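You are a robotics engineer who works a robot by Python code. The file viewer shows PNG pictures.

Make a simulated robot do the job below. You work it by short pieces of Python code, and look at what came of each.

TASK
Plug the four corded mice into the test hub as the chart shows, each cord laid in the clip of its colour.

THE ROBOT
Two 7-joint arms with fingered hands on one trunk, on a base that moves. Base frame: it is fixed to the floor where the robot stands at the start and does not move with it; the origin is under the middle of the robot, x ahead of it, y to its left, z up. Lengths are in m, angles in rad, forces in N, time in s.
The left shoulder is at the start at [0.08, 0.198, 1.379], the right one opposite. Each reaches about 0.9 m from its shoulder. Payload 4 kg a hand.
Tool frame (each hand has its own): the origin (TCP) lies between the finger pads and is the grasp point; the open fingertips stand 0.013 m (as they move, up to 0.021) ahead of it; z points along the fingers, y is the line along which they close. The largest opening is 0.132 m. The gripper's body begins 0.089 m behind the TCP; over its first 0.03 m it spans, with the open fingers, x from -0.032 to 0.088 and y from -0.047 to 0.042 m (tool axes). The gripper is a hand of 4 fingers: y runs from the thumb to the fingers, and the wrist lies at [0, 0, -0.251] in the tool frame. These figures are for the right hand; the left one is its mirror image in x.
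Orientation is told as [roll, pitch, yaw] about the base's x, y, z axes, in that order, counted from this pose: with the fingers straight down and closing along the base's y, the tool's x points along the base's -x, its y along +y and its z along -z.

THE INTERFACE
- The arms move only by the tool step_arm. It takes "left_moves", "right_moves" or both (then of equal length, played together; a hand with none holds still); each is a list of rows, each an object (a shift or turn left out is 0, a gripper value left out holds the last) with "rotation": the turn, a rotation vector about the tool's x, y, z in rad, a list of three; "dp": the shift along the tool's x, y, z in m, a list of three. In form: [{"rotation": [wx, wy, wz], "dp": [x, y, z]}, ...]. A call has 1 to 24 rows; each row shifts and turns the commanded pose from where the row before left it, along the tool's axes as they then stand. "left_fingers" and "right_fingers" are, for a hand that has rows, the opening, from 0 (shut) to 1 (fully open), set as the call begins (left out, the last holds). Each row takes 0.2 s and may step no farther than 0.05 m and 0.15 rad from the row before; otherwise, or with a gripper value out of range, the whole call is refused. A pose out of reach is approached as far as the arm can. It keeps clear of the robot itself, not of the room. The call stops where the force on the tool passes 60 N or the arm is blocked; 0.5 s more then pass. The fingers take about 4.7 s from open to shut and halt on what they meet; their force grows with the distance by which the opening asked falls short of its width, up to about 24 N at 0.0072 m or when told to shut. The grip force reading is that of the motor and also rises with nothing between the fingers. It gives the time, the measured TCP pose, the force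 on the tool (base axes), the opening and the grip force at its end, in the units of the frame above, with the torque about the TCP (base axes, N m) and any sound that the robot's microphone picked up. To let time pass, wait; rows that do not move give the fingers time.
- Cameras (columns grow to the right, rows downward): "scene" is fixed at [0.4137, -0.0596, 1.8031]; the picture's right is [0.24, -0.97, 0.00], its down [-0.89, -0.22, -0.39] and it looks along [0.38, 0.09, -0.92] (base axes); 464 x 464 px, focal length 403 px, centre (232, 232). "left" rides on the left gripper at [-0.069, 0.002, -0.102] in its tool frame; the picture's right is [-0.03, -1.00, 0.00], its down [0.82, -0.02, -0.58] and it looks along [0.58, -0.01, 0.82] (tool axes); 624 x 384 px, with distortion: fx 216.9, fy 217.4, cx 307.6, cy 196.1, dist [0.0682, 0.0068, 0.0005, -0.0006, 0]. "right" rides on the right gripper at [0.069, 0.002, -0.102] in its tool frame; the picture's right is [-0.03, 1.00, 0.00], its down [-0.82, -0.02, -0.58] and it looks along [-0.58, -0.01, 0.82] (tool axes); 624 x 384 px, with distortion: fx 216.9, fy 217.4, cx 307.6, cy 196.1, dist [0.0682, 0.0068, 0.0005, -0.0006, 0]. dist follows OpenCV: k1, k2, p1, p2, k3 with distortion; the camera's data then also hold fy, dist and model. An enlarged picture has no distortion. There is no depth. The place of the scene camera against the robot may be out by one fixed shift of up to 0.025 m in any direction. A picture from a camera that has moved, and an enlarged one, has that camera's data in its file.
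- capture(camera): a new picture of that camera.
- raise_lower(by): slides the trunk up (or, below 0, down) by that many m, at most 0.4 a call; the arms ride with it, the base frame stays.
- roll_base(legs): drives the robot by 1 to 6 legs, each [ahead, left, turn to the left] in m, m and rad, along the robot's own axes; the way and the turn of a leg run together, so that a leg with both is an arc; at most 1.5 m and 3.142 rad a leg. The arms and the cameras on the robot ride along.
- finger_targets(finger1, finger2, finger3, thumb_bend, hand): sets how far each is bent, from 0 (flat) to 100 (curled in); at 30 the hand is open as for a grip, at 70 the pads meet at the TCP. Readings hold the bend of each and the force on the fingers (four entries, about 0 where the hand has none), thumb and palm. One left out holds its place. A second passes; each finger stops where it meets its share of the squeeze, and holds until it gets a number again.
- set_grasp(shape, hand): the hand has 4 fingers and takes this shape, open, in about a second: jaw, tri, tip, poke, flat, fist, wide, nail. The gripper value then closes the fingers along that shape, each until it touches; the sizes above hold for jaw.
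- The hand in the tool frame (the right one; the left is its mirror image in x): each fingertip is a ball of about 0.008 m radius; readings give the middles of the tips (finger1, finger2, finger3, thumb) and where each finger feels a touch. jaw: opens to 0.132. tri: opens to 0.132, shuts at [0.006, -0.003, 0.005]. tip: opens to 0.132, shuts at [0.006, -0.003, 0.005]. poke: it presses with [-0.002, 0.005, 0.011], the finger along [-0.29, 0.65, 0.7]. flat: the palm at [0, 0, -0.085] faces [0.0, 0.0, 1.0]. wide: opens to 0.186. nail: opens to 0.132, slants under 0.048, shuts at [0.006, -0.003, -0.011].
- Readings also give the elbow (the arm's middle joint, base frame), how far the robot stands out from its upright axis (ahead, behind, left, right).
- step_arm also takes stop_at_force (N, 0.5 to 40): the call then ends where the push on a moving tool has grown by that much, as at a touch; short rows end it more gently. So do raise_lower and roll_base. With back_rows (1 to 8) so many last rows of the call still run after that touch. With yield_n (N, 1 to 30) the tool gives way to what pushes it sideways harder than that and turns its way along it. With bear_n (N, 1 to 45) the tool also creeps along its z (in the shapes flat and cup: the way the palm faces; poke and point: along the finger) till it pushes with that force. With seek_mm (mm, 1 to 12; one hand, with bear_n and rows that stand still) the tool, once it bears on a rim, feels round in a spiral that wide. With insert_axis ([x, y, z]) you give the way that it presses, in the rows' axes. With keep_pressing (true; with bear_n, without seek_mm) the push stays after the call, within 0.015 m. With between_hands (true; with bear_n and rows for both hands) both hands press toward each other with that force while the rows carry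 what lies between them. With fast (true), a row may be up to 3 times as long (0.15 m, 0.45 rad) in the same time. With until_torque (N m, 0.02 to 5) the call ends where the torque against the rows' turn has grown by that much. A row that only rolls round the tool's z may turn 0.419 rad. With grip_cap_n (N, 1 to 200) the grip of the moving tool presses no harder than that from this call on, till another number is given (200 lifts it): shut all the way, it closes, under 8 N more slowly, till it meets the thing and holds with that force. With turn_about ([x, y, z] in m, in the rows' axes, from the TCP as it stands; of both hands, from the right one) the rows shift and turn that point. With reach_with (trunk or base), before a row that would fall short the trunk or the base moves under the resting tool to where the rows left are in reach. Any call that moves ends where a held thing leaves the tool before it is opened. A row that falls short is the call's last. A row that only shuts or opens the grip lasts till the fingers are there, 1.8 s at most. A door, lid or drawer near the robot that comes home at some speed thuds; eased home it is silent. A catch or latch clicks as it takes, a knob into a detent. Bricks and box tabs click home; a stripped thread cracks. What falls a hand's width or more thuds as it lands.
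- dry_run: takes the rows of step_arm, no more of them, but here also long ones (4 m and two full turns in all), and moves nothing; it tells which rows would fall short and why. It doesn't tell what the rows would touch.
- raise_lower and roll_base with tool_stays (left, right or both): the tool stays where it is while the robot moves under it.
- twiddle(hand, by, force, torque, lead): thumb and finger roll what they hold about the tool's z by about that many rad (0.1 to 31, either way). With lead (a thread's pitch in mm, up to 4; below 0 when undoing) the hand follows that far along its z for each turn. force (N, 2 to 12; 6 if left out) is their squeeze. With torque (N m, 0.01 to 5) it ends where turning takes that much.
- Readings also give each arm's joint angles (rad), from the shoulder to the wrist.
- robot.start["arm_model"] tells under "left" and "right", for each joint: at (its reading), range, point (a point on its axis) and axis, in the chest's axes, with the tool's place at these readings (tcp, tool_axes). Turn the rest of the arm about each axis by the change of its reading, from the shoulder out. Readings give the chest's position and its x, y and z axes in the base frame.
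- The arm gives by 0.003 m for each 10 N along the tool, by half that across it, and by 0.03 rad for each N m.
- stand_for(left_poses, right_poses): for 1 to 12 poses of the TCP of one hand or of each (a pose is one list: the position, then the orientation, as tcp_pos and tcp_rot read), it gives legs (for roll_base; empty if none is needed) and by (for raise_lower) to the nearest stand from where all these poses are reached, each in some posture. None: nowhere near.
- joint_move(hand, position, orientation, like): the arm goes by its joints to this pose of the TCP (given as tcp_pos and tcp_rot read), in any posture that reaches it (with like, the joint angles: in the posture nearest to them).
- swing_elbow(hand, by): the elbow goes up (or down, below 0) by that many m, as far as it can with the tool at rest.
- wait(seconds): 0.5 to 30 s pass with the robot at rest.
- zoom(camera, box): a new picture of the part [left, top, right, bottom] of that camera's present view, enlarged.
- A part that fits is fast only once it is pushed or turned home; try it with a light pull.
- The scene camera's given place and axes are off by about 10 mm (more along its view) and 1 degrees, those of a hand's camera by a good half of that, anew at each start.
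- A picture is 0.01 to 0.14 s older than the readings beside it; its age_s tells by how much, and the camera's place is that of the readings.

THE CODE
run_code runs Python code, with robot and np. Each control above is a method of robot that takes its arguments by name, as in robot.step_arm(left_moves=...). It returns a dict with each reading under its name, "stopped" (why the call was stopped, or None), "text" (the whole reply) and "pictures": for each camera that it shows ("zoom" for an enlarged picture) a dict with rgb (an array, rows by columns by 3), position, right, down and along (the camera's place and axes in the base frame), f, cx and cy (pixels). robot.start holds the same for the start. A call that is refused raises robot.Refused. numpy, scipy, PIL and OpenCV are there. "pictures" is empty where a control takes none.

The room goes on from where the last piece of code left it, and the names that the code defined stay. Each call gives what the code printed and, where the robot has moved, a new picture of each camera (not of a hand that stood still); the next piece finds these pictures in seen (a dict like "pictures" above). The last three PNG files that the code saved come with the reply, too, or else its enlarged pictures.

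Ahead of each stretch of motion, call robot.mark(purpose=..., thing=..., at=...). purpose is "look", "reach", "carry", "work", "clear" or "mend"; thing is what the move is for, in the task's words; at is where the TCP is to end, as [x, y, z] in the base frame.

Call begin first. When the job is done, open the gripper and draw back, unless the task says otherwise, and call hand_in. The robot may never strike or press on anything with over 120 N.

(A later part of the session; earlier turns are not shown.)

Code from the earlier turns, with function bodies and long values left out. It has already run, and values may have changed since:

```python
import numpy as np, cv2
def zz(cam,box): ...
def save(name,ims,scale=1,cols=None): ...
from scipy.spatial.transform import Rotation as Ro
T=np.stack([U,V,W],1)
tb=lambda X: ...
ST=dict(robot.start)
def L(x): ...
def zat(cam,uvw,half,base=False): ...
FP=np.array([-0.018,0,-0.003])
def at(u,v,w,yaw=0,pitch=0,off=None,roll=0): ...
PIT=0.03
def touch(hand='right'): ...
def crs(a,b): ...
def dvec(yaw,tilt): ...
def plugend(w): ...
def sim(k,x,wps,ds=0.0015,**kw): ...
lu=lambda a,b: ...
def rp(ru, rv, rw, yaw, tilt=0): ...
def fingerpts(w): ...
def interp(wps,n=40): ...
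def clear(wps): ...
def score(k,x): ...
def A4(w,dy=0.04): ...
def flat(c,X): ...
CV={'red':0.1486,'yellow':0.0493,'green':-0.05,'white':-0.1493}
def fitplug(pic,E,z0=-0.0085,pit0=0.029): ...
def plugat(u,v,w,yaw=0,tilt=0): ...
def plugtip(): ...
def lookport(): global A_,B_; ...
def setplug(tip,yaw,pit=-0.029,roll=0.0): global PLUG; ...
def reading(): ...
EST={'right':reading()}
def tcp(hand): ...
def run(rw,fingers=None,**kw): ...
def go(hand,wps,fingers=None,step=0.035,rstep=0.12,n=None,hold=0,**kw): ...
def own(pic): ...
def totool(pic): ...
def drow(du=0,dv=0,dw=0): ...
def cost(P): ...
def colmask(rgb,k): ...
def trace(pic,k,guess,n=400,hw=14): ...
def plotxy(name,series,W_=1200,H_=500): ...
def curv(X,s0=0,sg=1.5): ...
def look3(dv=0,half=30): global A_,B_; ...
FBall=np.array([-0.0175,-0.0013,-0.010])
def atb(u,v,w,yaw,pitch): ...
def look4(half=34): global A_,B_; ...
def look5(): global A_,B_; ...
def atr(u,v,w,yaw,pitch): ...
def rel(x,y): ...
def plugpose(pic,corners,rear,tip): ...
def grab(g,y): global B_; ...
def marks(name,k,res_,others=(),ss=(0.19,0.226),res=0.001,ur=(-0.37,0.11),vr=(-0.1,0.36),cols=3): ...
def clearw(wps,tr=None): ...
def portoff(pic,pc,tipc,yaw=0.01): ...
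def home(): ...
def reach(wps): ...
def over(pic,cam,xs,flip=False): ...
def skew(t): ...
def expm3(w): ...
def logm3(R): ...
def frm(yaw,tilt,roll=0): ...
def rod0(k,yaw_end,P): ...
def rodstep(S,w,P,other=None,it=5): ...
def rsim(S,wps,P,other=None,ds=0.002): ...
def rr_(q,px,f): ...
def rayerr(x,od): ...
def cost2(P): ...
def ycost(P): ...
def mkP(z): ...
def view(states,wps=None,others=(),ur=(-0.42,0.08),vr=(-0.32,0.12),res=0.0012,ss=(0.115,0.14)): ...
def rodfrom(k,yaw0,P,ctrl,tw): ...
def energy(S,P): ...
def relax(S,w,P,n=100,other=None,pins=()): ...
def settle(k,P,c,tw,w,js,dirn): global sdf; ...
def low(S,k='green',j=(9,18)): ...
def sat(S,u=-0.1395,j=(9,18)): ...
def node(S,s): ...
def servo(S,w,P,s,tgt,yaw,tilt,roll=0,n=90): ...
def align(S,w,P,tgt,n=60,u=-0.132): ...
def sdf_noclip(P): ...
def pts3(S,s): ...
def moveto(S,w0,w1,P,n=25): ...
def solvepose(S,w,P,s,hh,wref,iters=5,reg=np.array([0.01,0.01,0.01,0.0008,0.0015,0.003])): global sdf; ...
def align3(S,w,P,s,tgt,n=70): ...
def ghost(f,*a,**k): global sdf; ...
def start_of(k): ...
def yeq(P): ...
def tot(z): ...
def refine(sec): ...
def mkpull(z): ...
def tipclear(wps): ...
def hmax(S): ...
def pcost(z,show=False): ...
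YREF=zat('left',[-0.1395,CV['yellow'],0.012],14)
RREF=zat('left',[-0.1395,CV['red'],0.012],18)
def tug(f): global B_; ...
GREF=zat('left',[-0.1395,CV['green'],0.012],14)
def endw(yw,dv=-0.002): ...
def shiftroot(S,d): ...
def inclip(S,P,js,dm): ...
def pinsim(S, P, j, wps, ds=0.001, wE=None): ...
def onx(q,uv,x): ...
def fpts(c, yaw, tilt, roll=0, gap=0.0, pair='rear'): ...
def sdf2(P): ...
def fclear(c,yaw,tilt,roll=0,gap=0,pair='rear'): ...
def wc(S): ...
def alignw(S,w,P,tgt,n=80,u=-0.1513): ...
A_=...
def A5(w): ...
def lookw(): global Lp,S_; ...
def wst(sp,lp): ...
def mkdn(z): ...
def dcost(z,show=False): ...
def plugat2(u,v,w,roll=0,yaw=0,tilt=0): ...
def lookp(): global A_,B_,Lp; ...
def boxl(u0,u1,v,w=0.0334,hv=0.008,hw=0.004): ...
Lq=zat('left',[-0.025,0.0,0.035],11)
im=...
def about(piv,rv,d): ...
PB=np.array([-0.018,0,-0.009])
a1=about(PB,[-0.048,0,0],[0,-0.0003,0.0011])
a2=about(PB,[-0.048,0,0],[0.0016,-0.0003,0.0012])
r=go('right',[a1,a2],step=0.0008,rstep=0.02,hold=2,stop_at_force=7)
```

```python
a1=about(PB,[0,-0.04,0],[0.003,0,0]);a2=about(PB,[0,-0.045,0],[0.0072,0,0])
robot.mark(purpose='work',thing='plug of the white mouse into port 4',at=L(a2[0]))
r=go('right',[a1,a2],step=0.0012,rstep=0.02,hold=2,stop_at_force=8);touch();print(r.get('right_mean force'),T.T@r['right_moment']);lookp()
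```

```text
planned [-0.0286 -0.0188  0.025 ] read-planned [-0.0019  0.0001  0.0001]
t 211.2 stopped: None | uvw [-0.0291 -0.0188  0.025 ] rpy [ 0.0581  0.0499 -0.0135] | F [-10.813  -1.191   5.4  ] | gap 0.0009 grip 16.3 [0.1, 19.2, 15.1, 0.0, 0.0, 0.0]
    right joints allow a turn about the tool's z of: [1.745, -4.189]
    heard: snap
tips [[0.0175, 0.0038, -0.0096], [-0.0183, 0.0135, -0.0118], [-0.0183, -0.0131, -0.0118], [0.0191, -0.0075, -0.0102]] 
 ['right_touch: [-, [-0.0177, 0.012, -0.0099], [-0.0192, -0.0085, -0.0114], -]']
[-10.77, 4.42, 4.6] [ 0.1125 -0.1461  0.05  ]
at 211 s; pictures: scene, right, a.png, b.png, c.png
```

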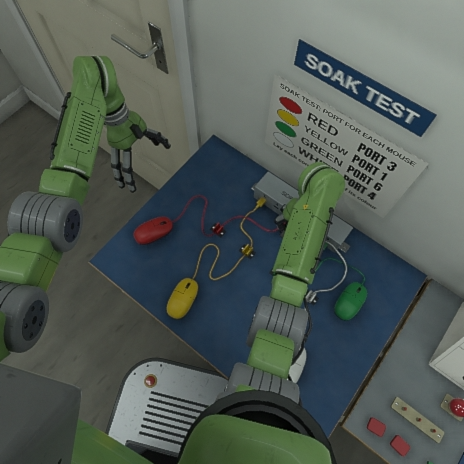

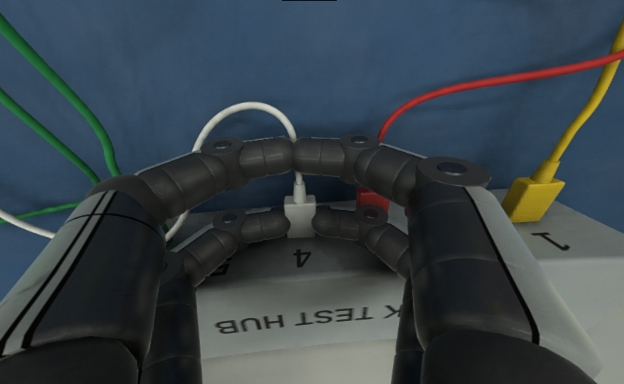

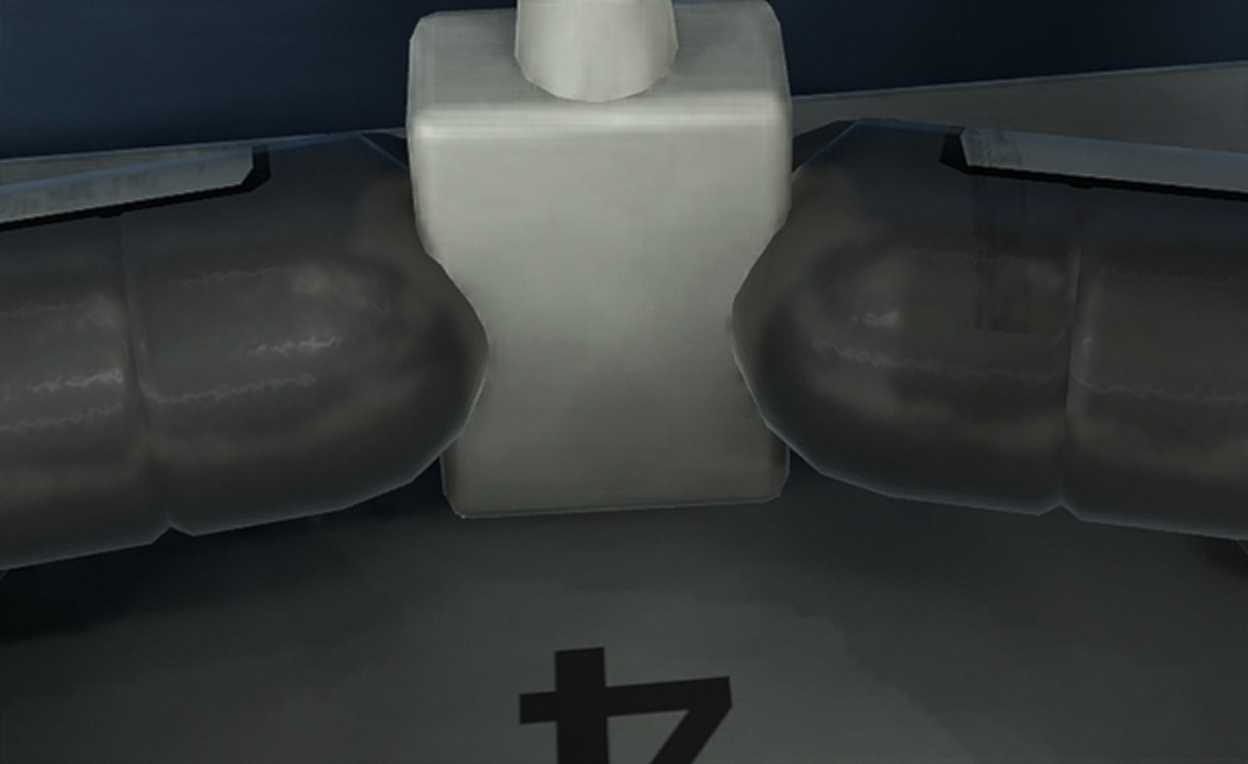

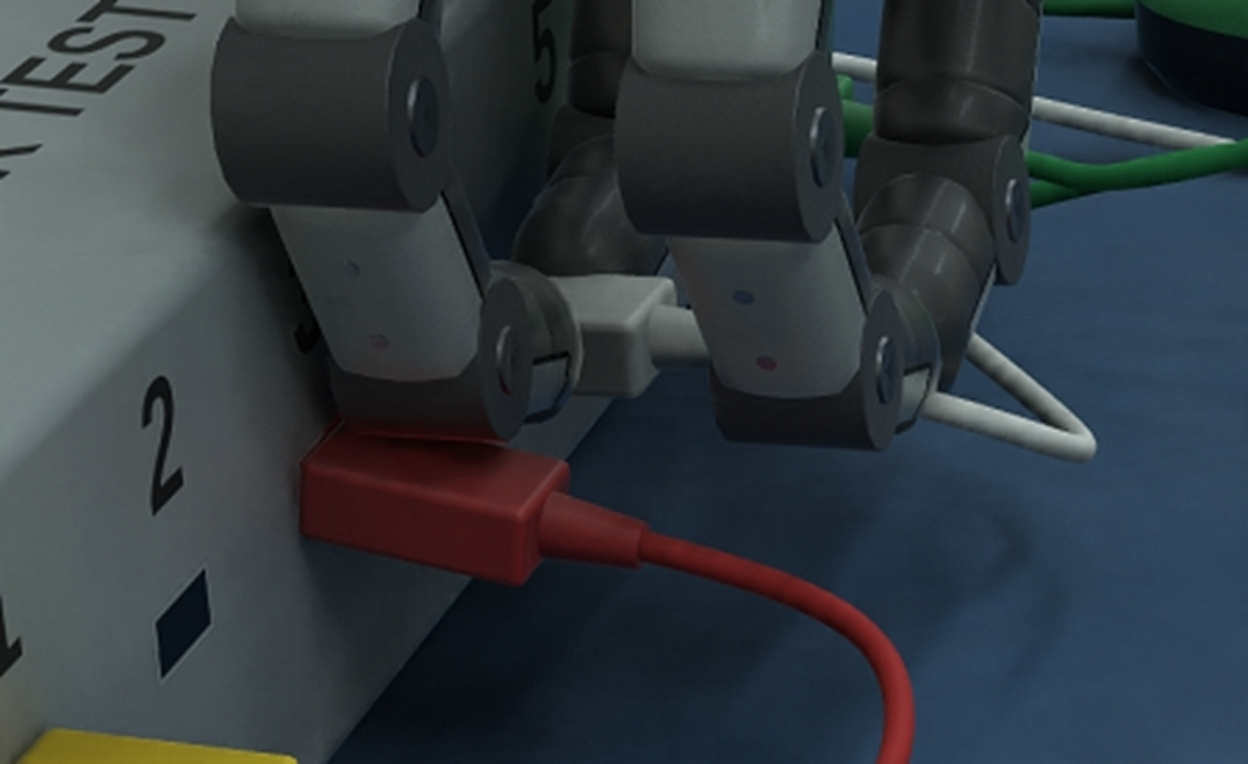

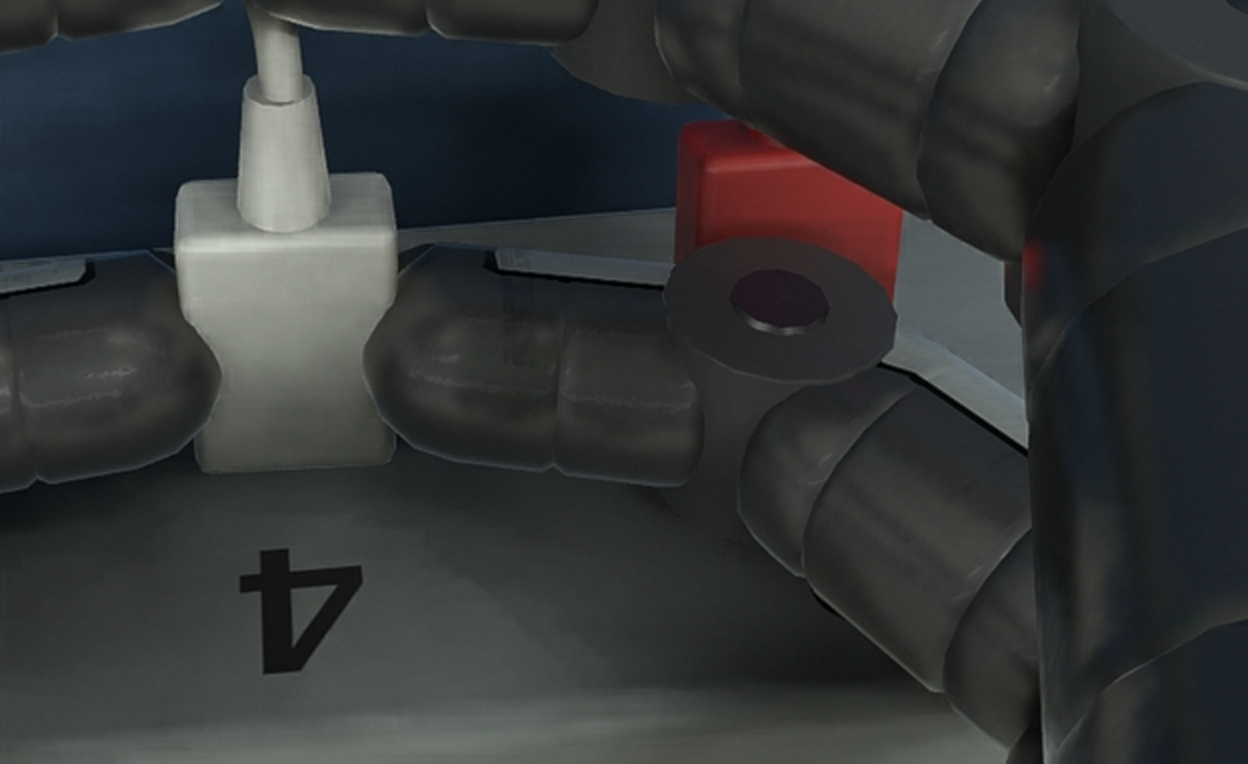

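```python
robot.mark(purpose='work',thing='plug of the white mouse (light pull check)',at=L(tcp('right')[0]+T@[-0.003,0,0]))
r=run([drow(-0.0068/4,0,0.0001)]*4+[drow()]*2);EST['right']=reading();print(T.T@r['right_mean force'],tb(EST['right'][0]));touch();lookp()
```

```text
planned [-0.0359 -0.0188  0.0254] read-planned [ 0.0051 -0.0006  0.0005]
t 212.5 stopped: None | uvw [-0.0308 -0.0194  0.0259] rpy [ 0.056   0.0525 -0.0102] | F [2.9895 1.3974 0.2   ] | gap 0.0009 grip 16.5 [0.0, 16.9, 14.7, 0.1, 0.1, 0.1]
    right joints allow a turn about the tool's z of: [1.92, -4.189]
[3.0483 1.0827 0.58  ] [-0.0308 -0.0194  0.0259]
tips [[0.0175, 0.0038, -0.0096], [-0.0183, 0.0135, -0.0118], [-0.0183, -0.0131, -0.0118], [0.0191, -0.0075, -0.0102]] 
 ['right_touch: [-, [-0.0183, 0.0092, -0.0093], [-0.0191, -0.0084, -0.0107], -]']
at 213 s; pictures: scene, a.png, b.png, c.png
```

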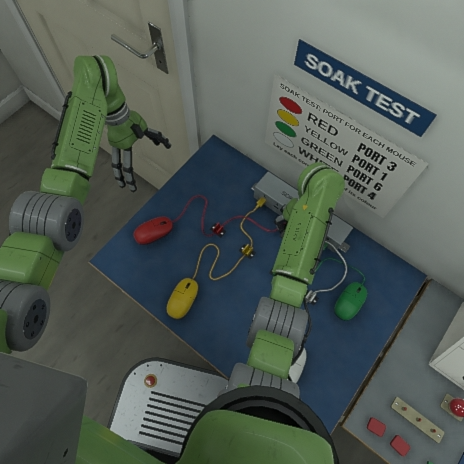

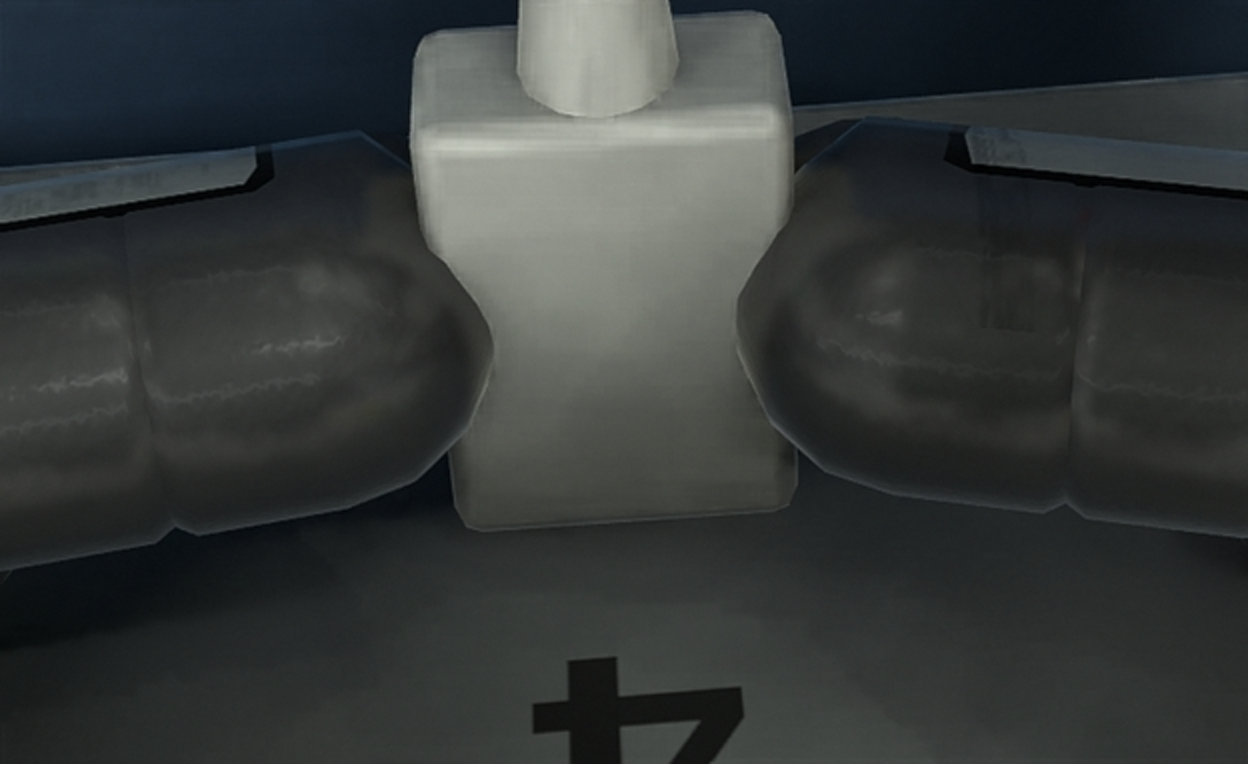

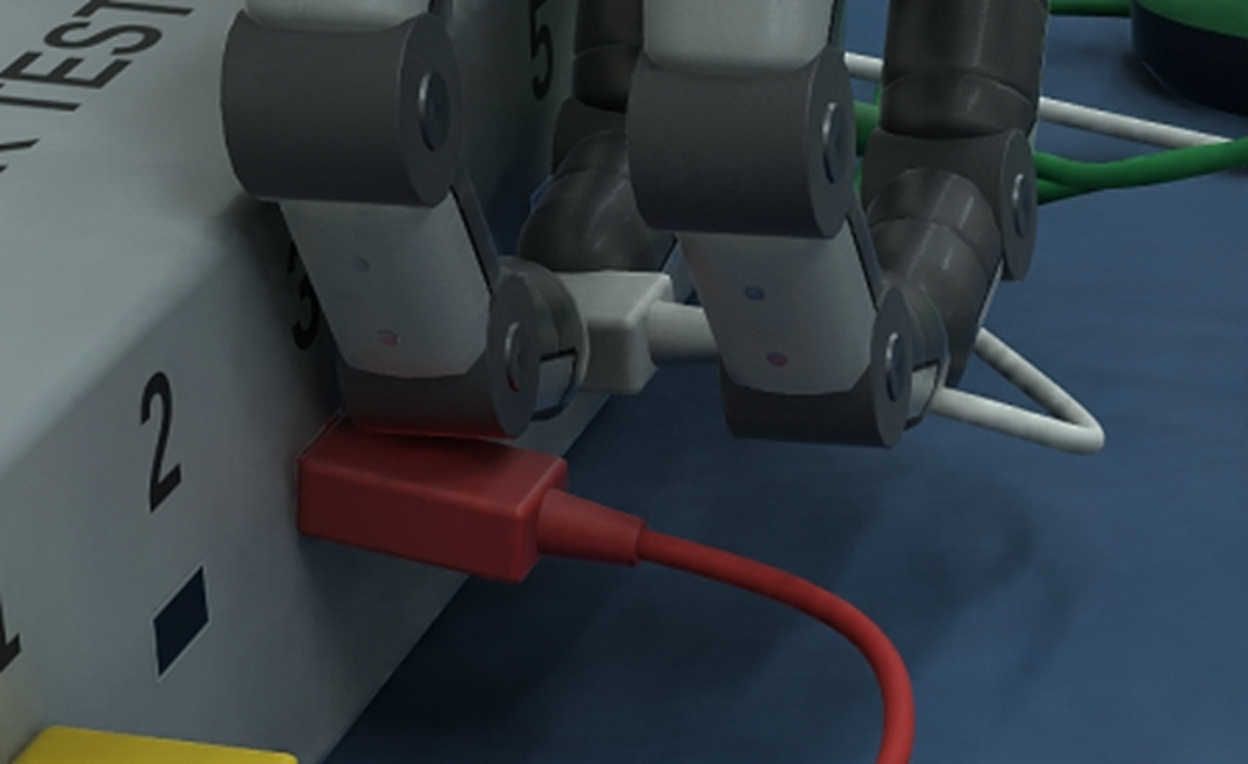

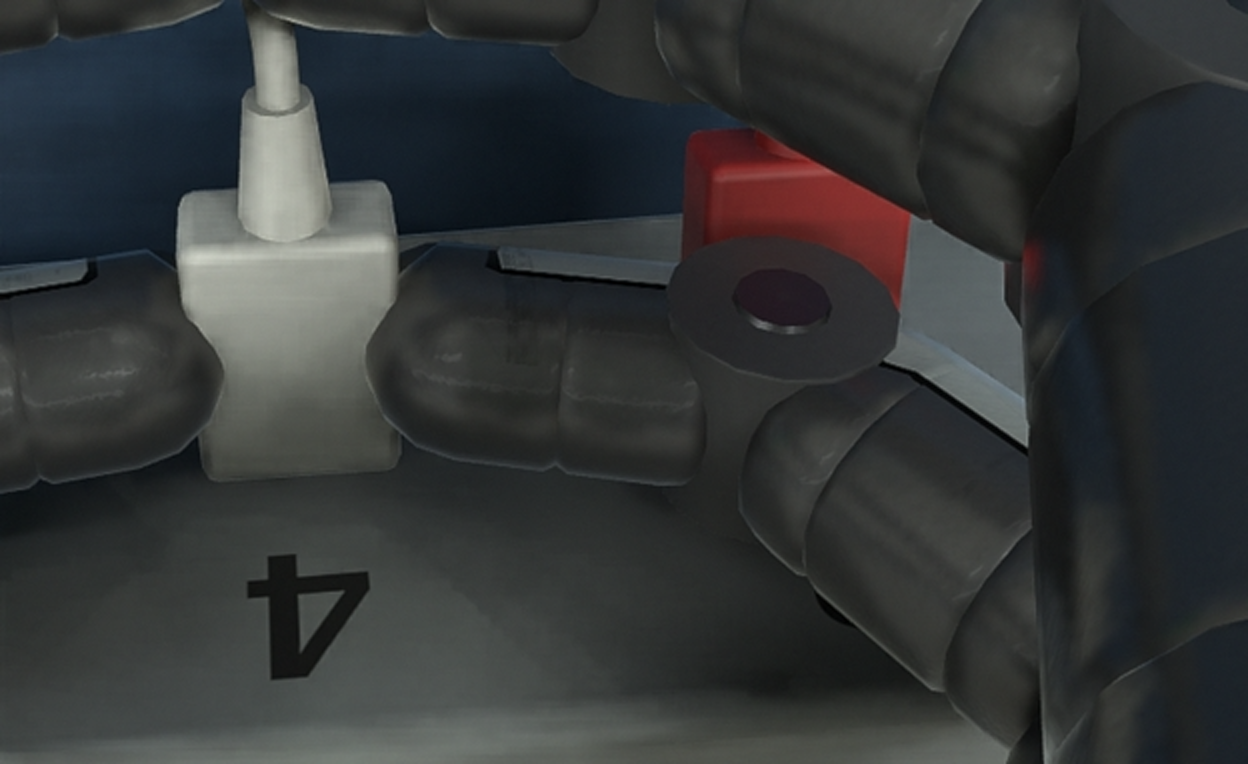

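```python
robot.mark(purpose='clear',thing='plug of the white mouse',at=L(tcp('right')[0]+T@[0,-0.001,0.003]))
r=run([drow(0.0012),drow(0,0,0.0003),drow(0,-0.0005,0.001),drow(0,-0.0005,0.0015)],fingers=0.021/0.132);touch();lookp()
```

```text
planned [-0.0296 -0.0204  0.0287] read-planned [-0.002  -0.0003 -0.0005]
t 213.7 stopped: None | uvw [-0.0302 -0.0205  0.0285] rpy [ 0.0561  0.0531 -0.0105] | F [ 0.1447  0.3988 -0.4   ] | gap 0.0216 grip 0.1 [0.0, 0.0, 0.0, 0.0, 0.1, 0.0]
    right joints allow a turn about the tool's z of: [1.92, -4.189]
tips [[0.018, 0.0181, -0.0113], [-0.0187, 0.0191, -0.0109], [-0.0177, -0.0191, -0.0109], [0.0183, -0.0194, -0.0104]] 
 []
at 214 s; pictures: scene, right, a.png, b.png, c.png
```

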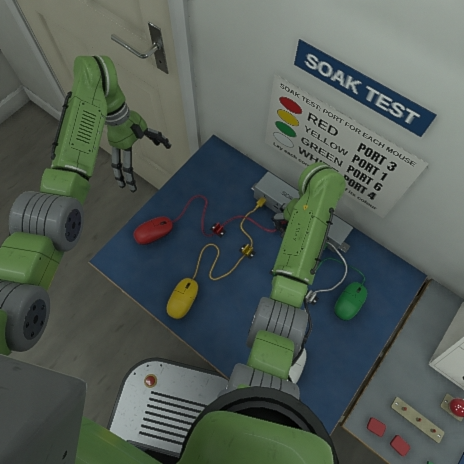

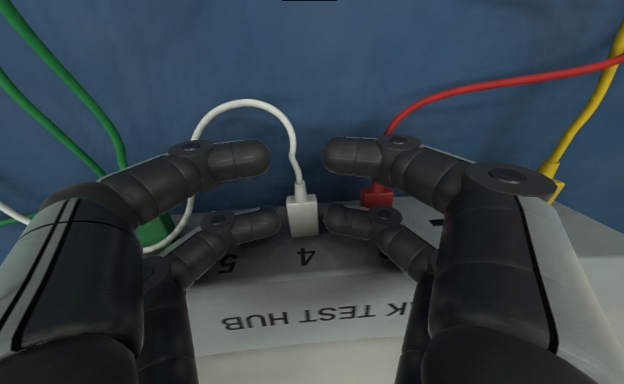

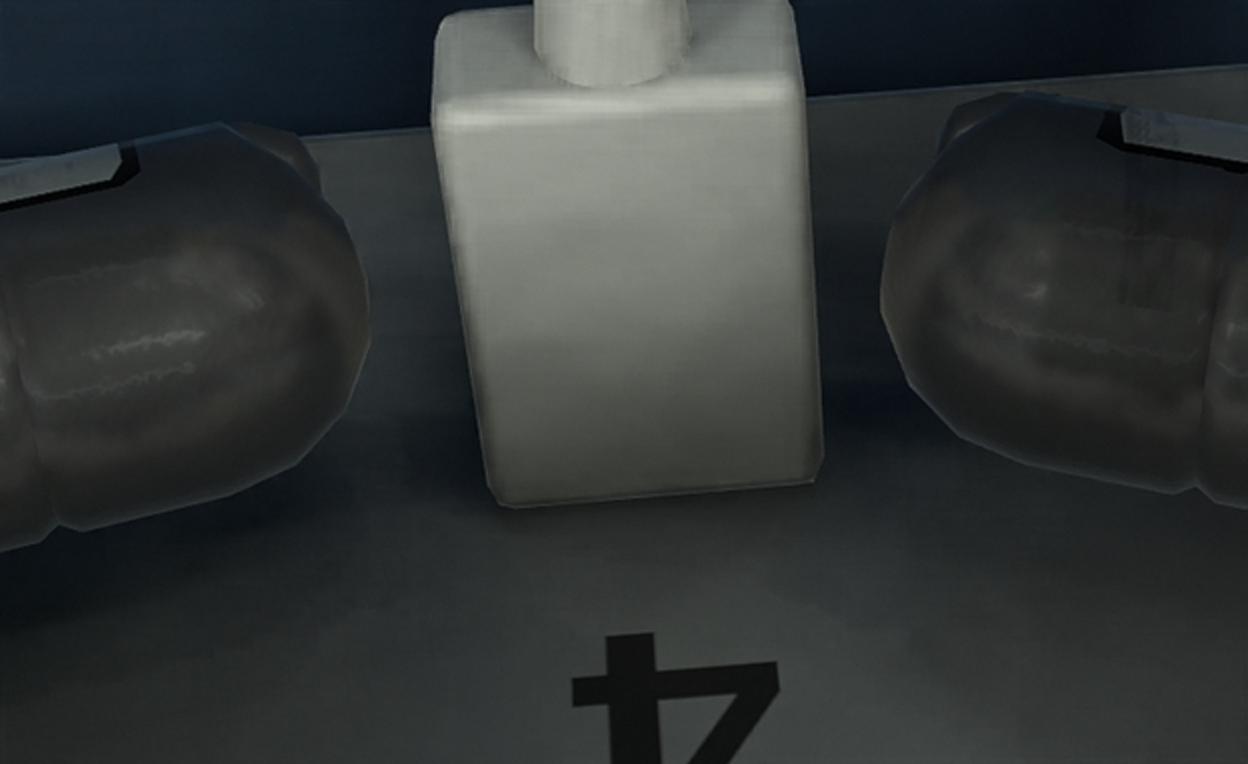

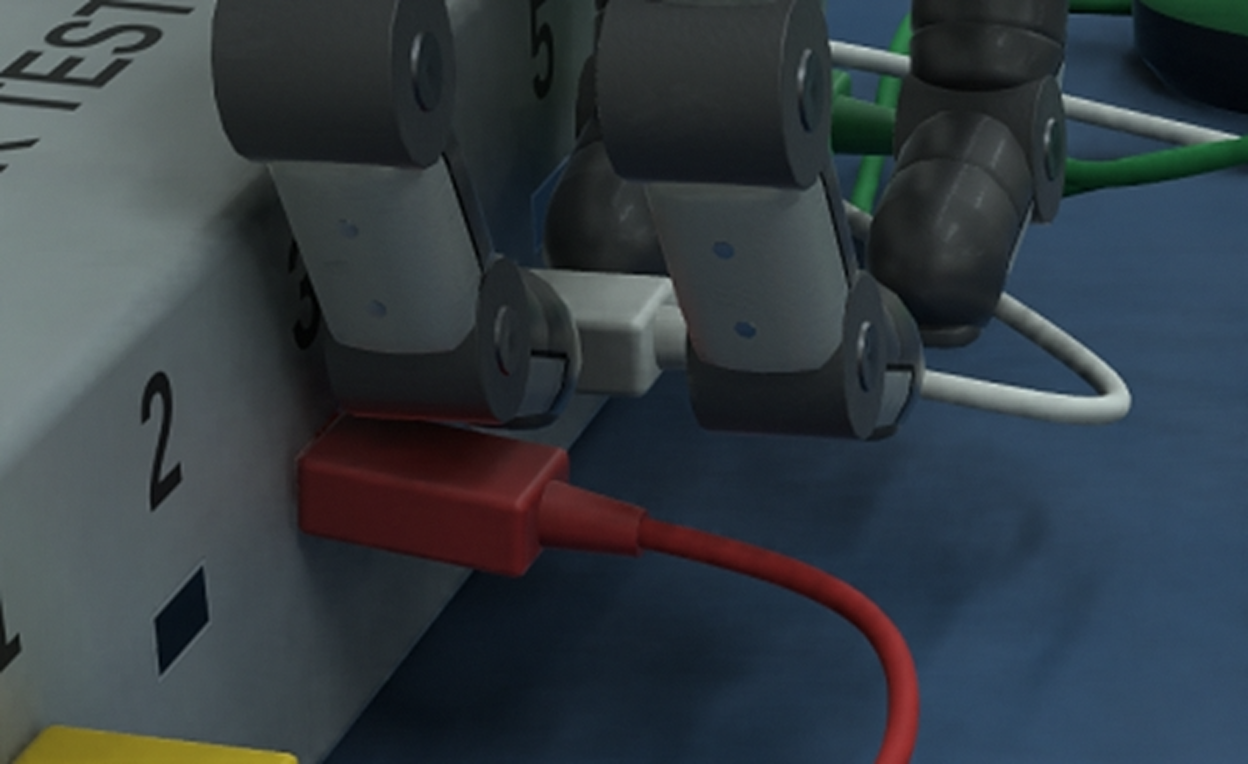

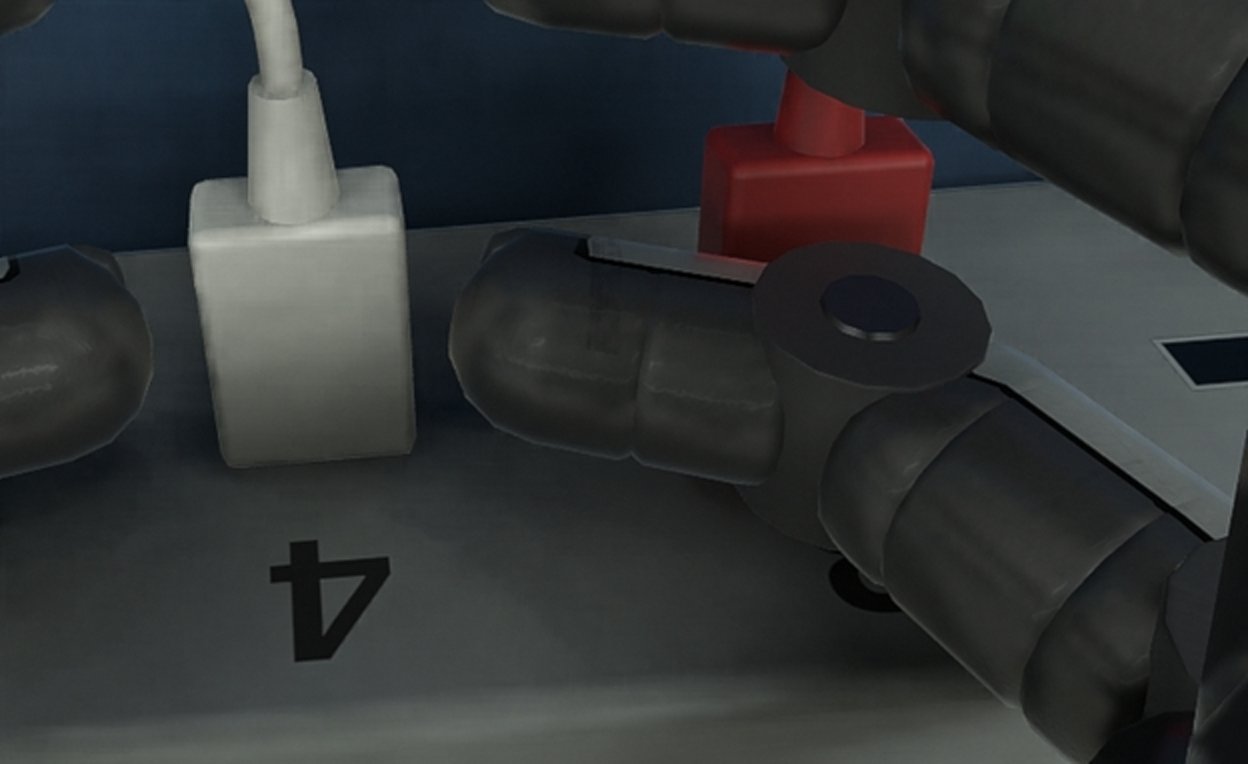

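```python
p1=at(-0.016,-0.0205,0.06,0,0.04,roll=0.04);p2=at(-0.04,-0.025,0.105,0,0.03)
robot.mark(purpose='clear',thing='plug of the white mouse',at=L(p2[0]))
r=go('right',[p1,p2],step=0.018)
Lp=zat('left',[-0.03,0.02,0.03],42);R1=zat('right',[-0.02,0.0,0.033],95)
save('a.png',[Lp['rgb'][::-1,::-1]],scale=2);save('b.png',[R1],scale=2)
```

```text
planned [-0.0581 -0.025   0.1025] read-planned [-0.0018  0.001  -0.0011]
t 215.5 stopped: None | uvw [-0.0586 -0.0247  0.1022] rpy [ 0.0007  0.0292 -0.0008] | F [-0.8823  0.4707  0.3   ] | gap 0.0216 grip 0.1 [0.0, 0.0, 0.0, 0.0, 0.0, 0.0]
    right joints allow a turn about the tool's z of: [2.269, -4.189]
at 216 s; pictures: scene, right, a.png, b.png
```

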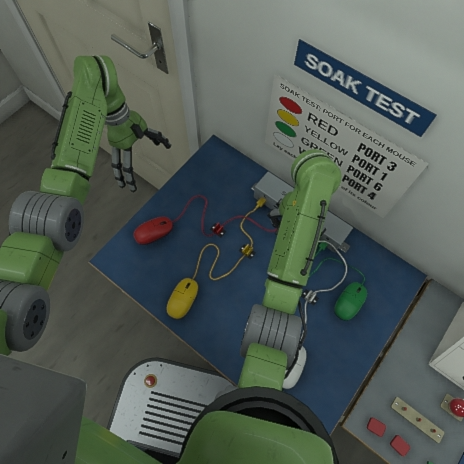

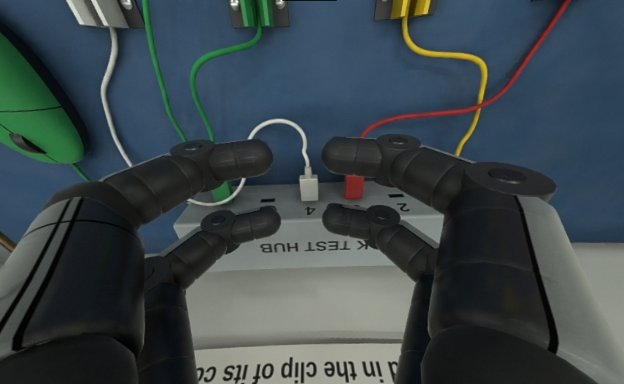

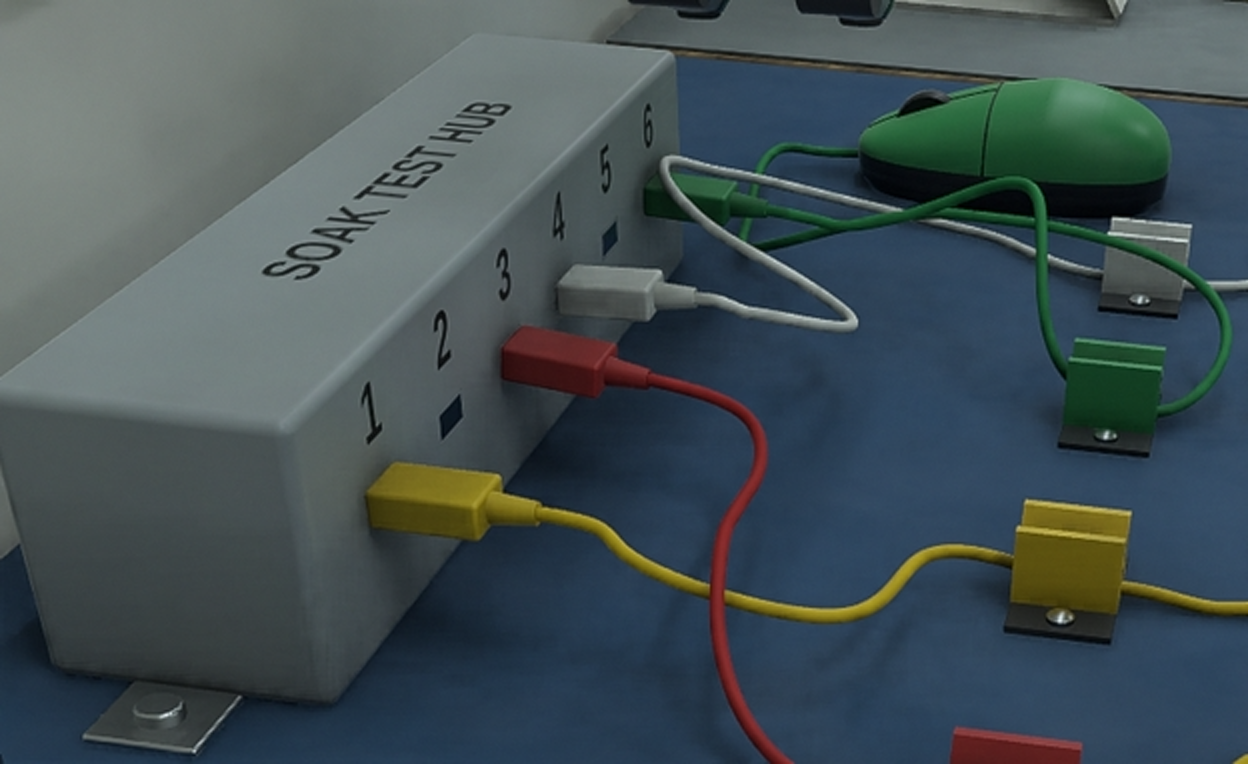

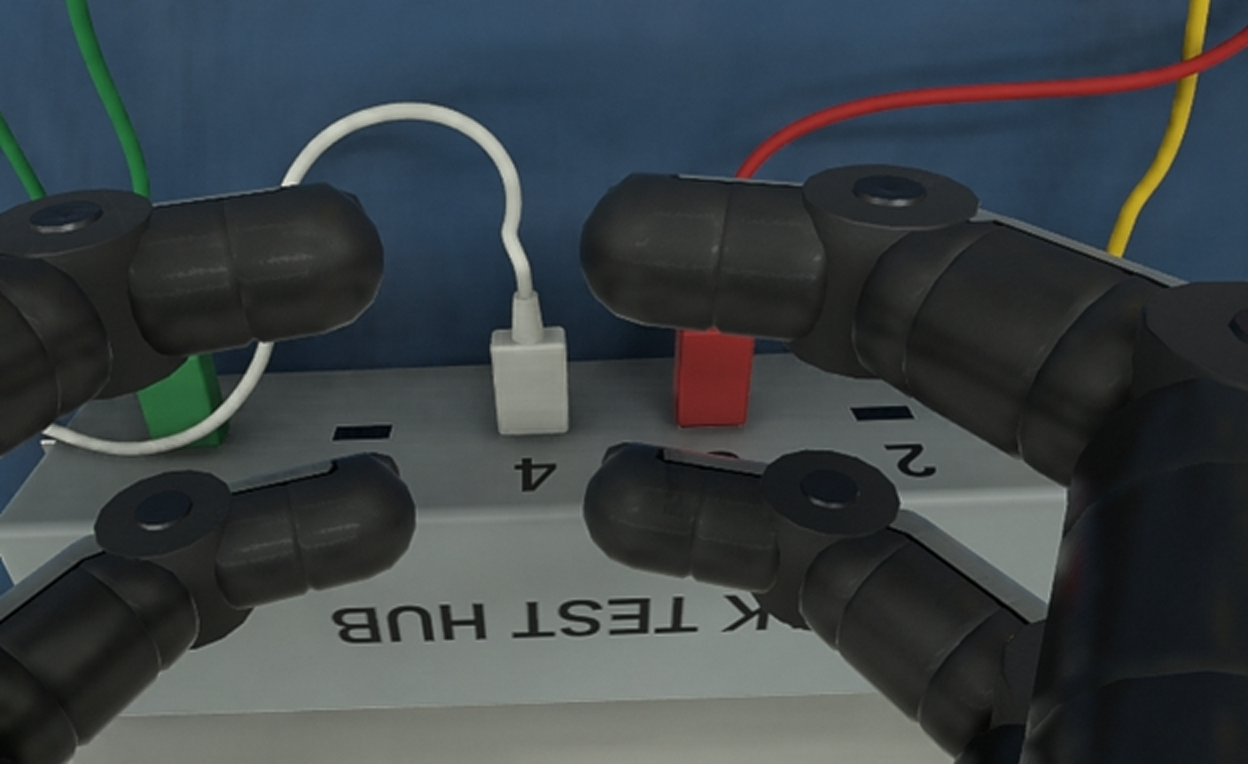

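```python
La=zat('left',[-0.012,0.0,0.033],10);Lb=zat('left',[-0.012,0.1,0.033],10);Ra=zat('right',[-0.005,0.0,0.035],26)
save('a.png',[La['rgb'][::-1,::-1]],scale=2);save('b.png',[Lb['rgb'][::-1,::-1]],scale=2);save('c.png',[Ra],scale=2)
for n in ['YREF','RREF','GREF','SG']:
    x=globals()[n];print(n,type(x),[ (k,np.shape(v)) for k,v in x.items()] if isinstance(x,dict) else len(x))
```

```text
YREF <class 'dict'> [('position', (3,)), ('right', (3,)), ('down', (3,)), ('along', (3,)), ('f', ()), ('cx', ()), ('cy', ()), ('age_s', ()), ('rgb', (382, 624, 3))]
RREF <class 'dict'> [('position', (3,)), ('right', (3,)), ('down', (3,)), ('along', (3,)), ('f', ()), ('cx', ()), ('cy', ()), ('age_s', ()), ('rgb', (382, 624, 3))]
GREF <class 'dict'> [('position', (3,)), ('right', (3,)), ('down', (3,)), ('along', (3,)), ('f', ()), ('cx', ()), ('cy', ()), ('age_s', ()), ('rgb', (382, 624, 3))]
SG <class 'dict'> [('position', (3,)), ('right', (3,)), ('down', (3,)), ('along', (3,)), ('f', ()), ('cx', ()), ('cy', ()), ('age_s', ()), ('rgb', (464, 464, 3))]
at 216 s; pictures: a.png, b.png, c.png
```

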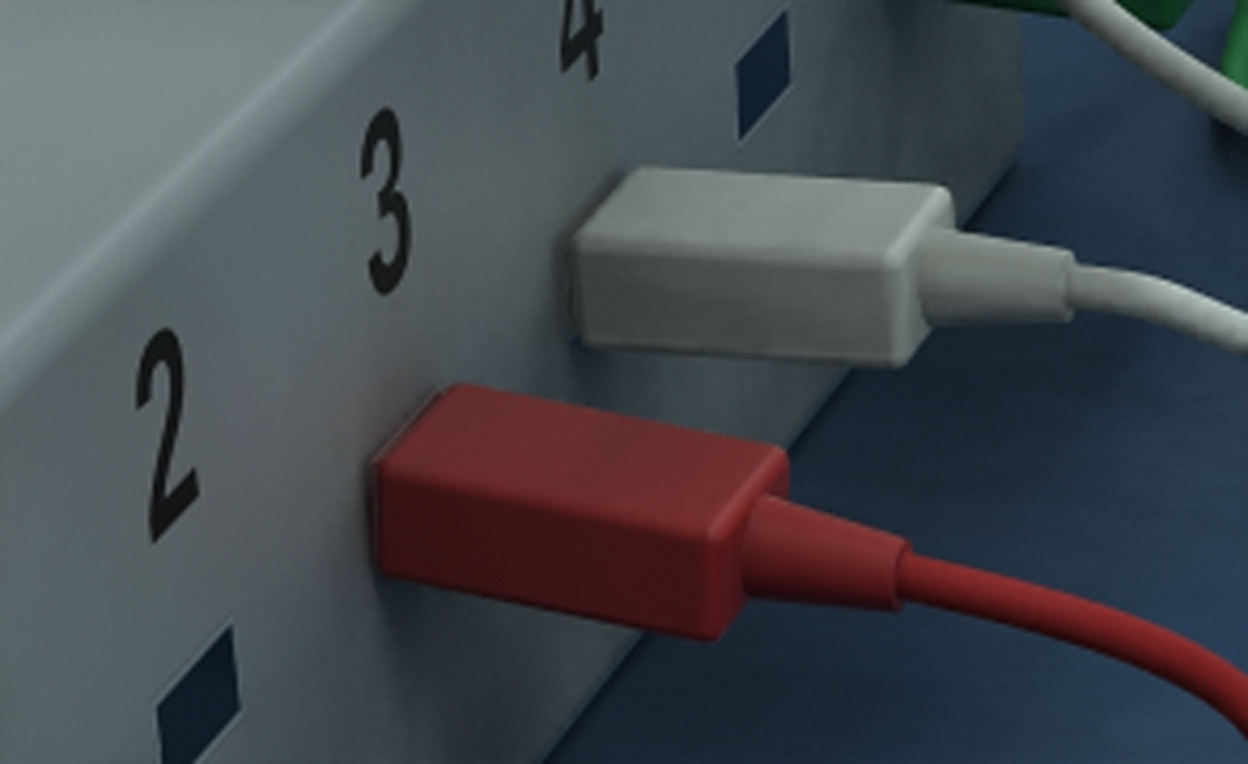

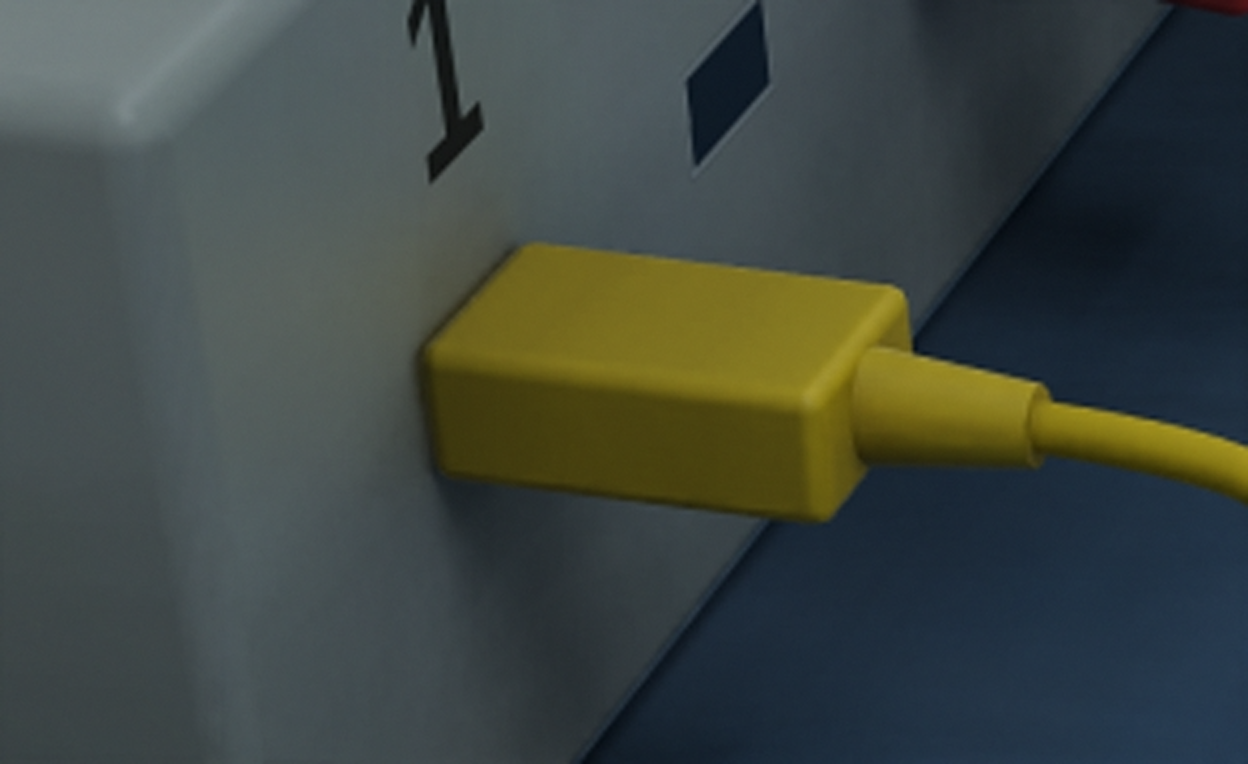

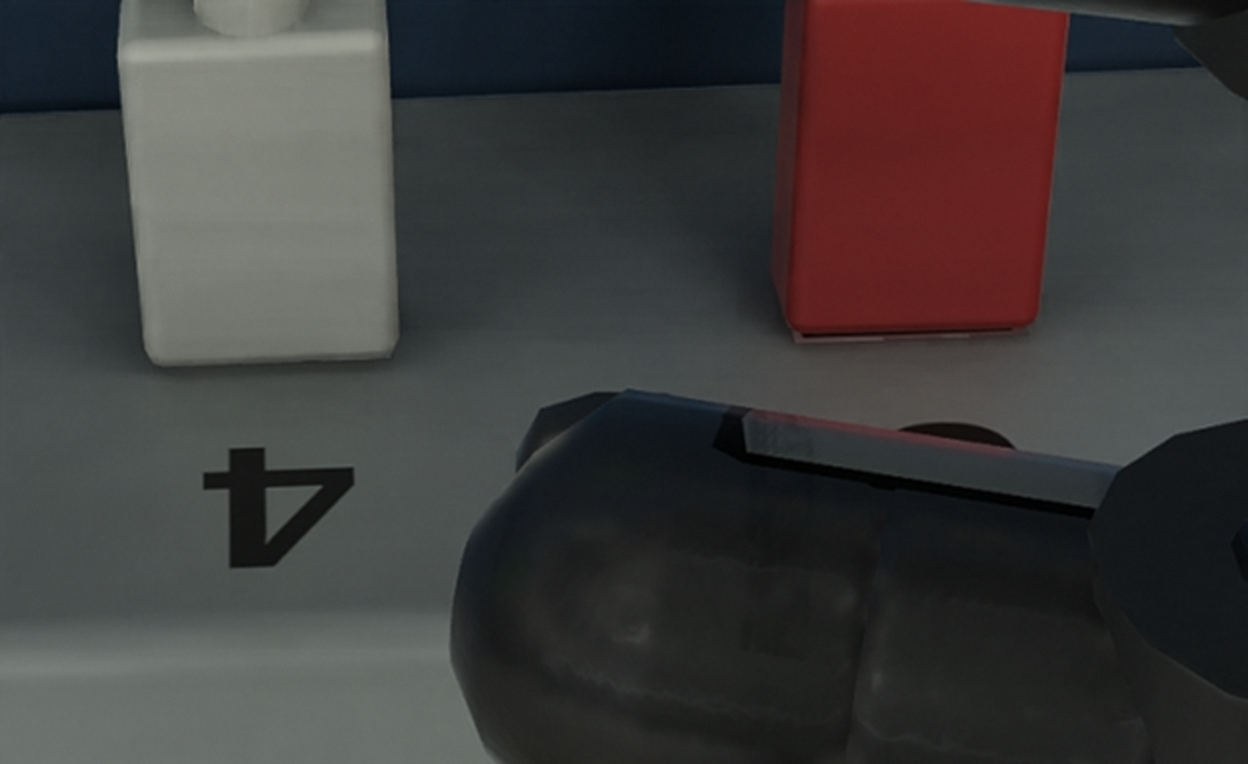

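```python
ims=[zat('left',[-0.14,CV[c],0.01],9)['rgb'][::-1,::-1] if c!='red' else zat('left',[-0.14,CV[c],0.01],14)['rgb'][::-1,::-1] for c in ['red','yellow','green','white']]
save('a.png',ims,cols=2)
save('b.png',[zz('right',[60,0,170,67]),zz('right',[205,0,315,67]),zz('right',[350,0,460,67]),zz('right',[500,0,610,67])],cols=2)
save('c.png',[RREF['rgb'][::-1,::-1],YREF['rgb'][::-1,::-1],GREF['rgb'][::-1,::-1]],cols=2)
```

```text
at 216 s; pictures: a.png, b.png, c.png
```

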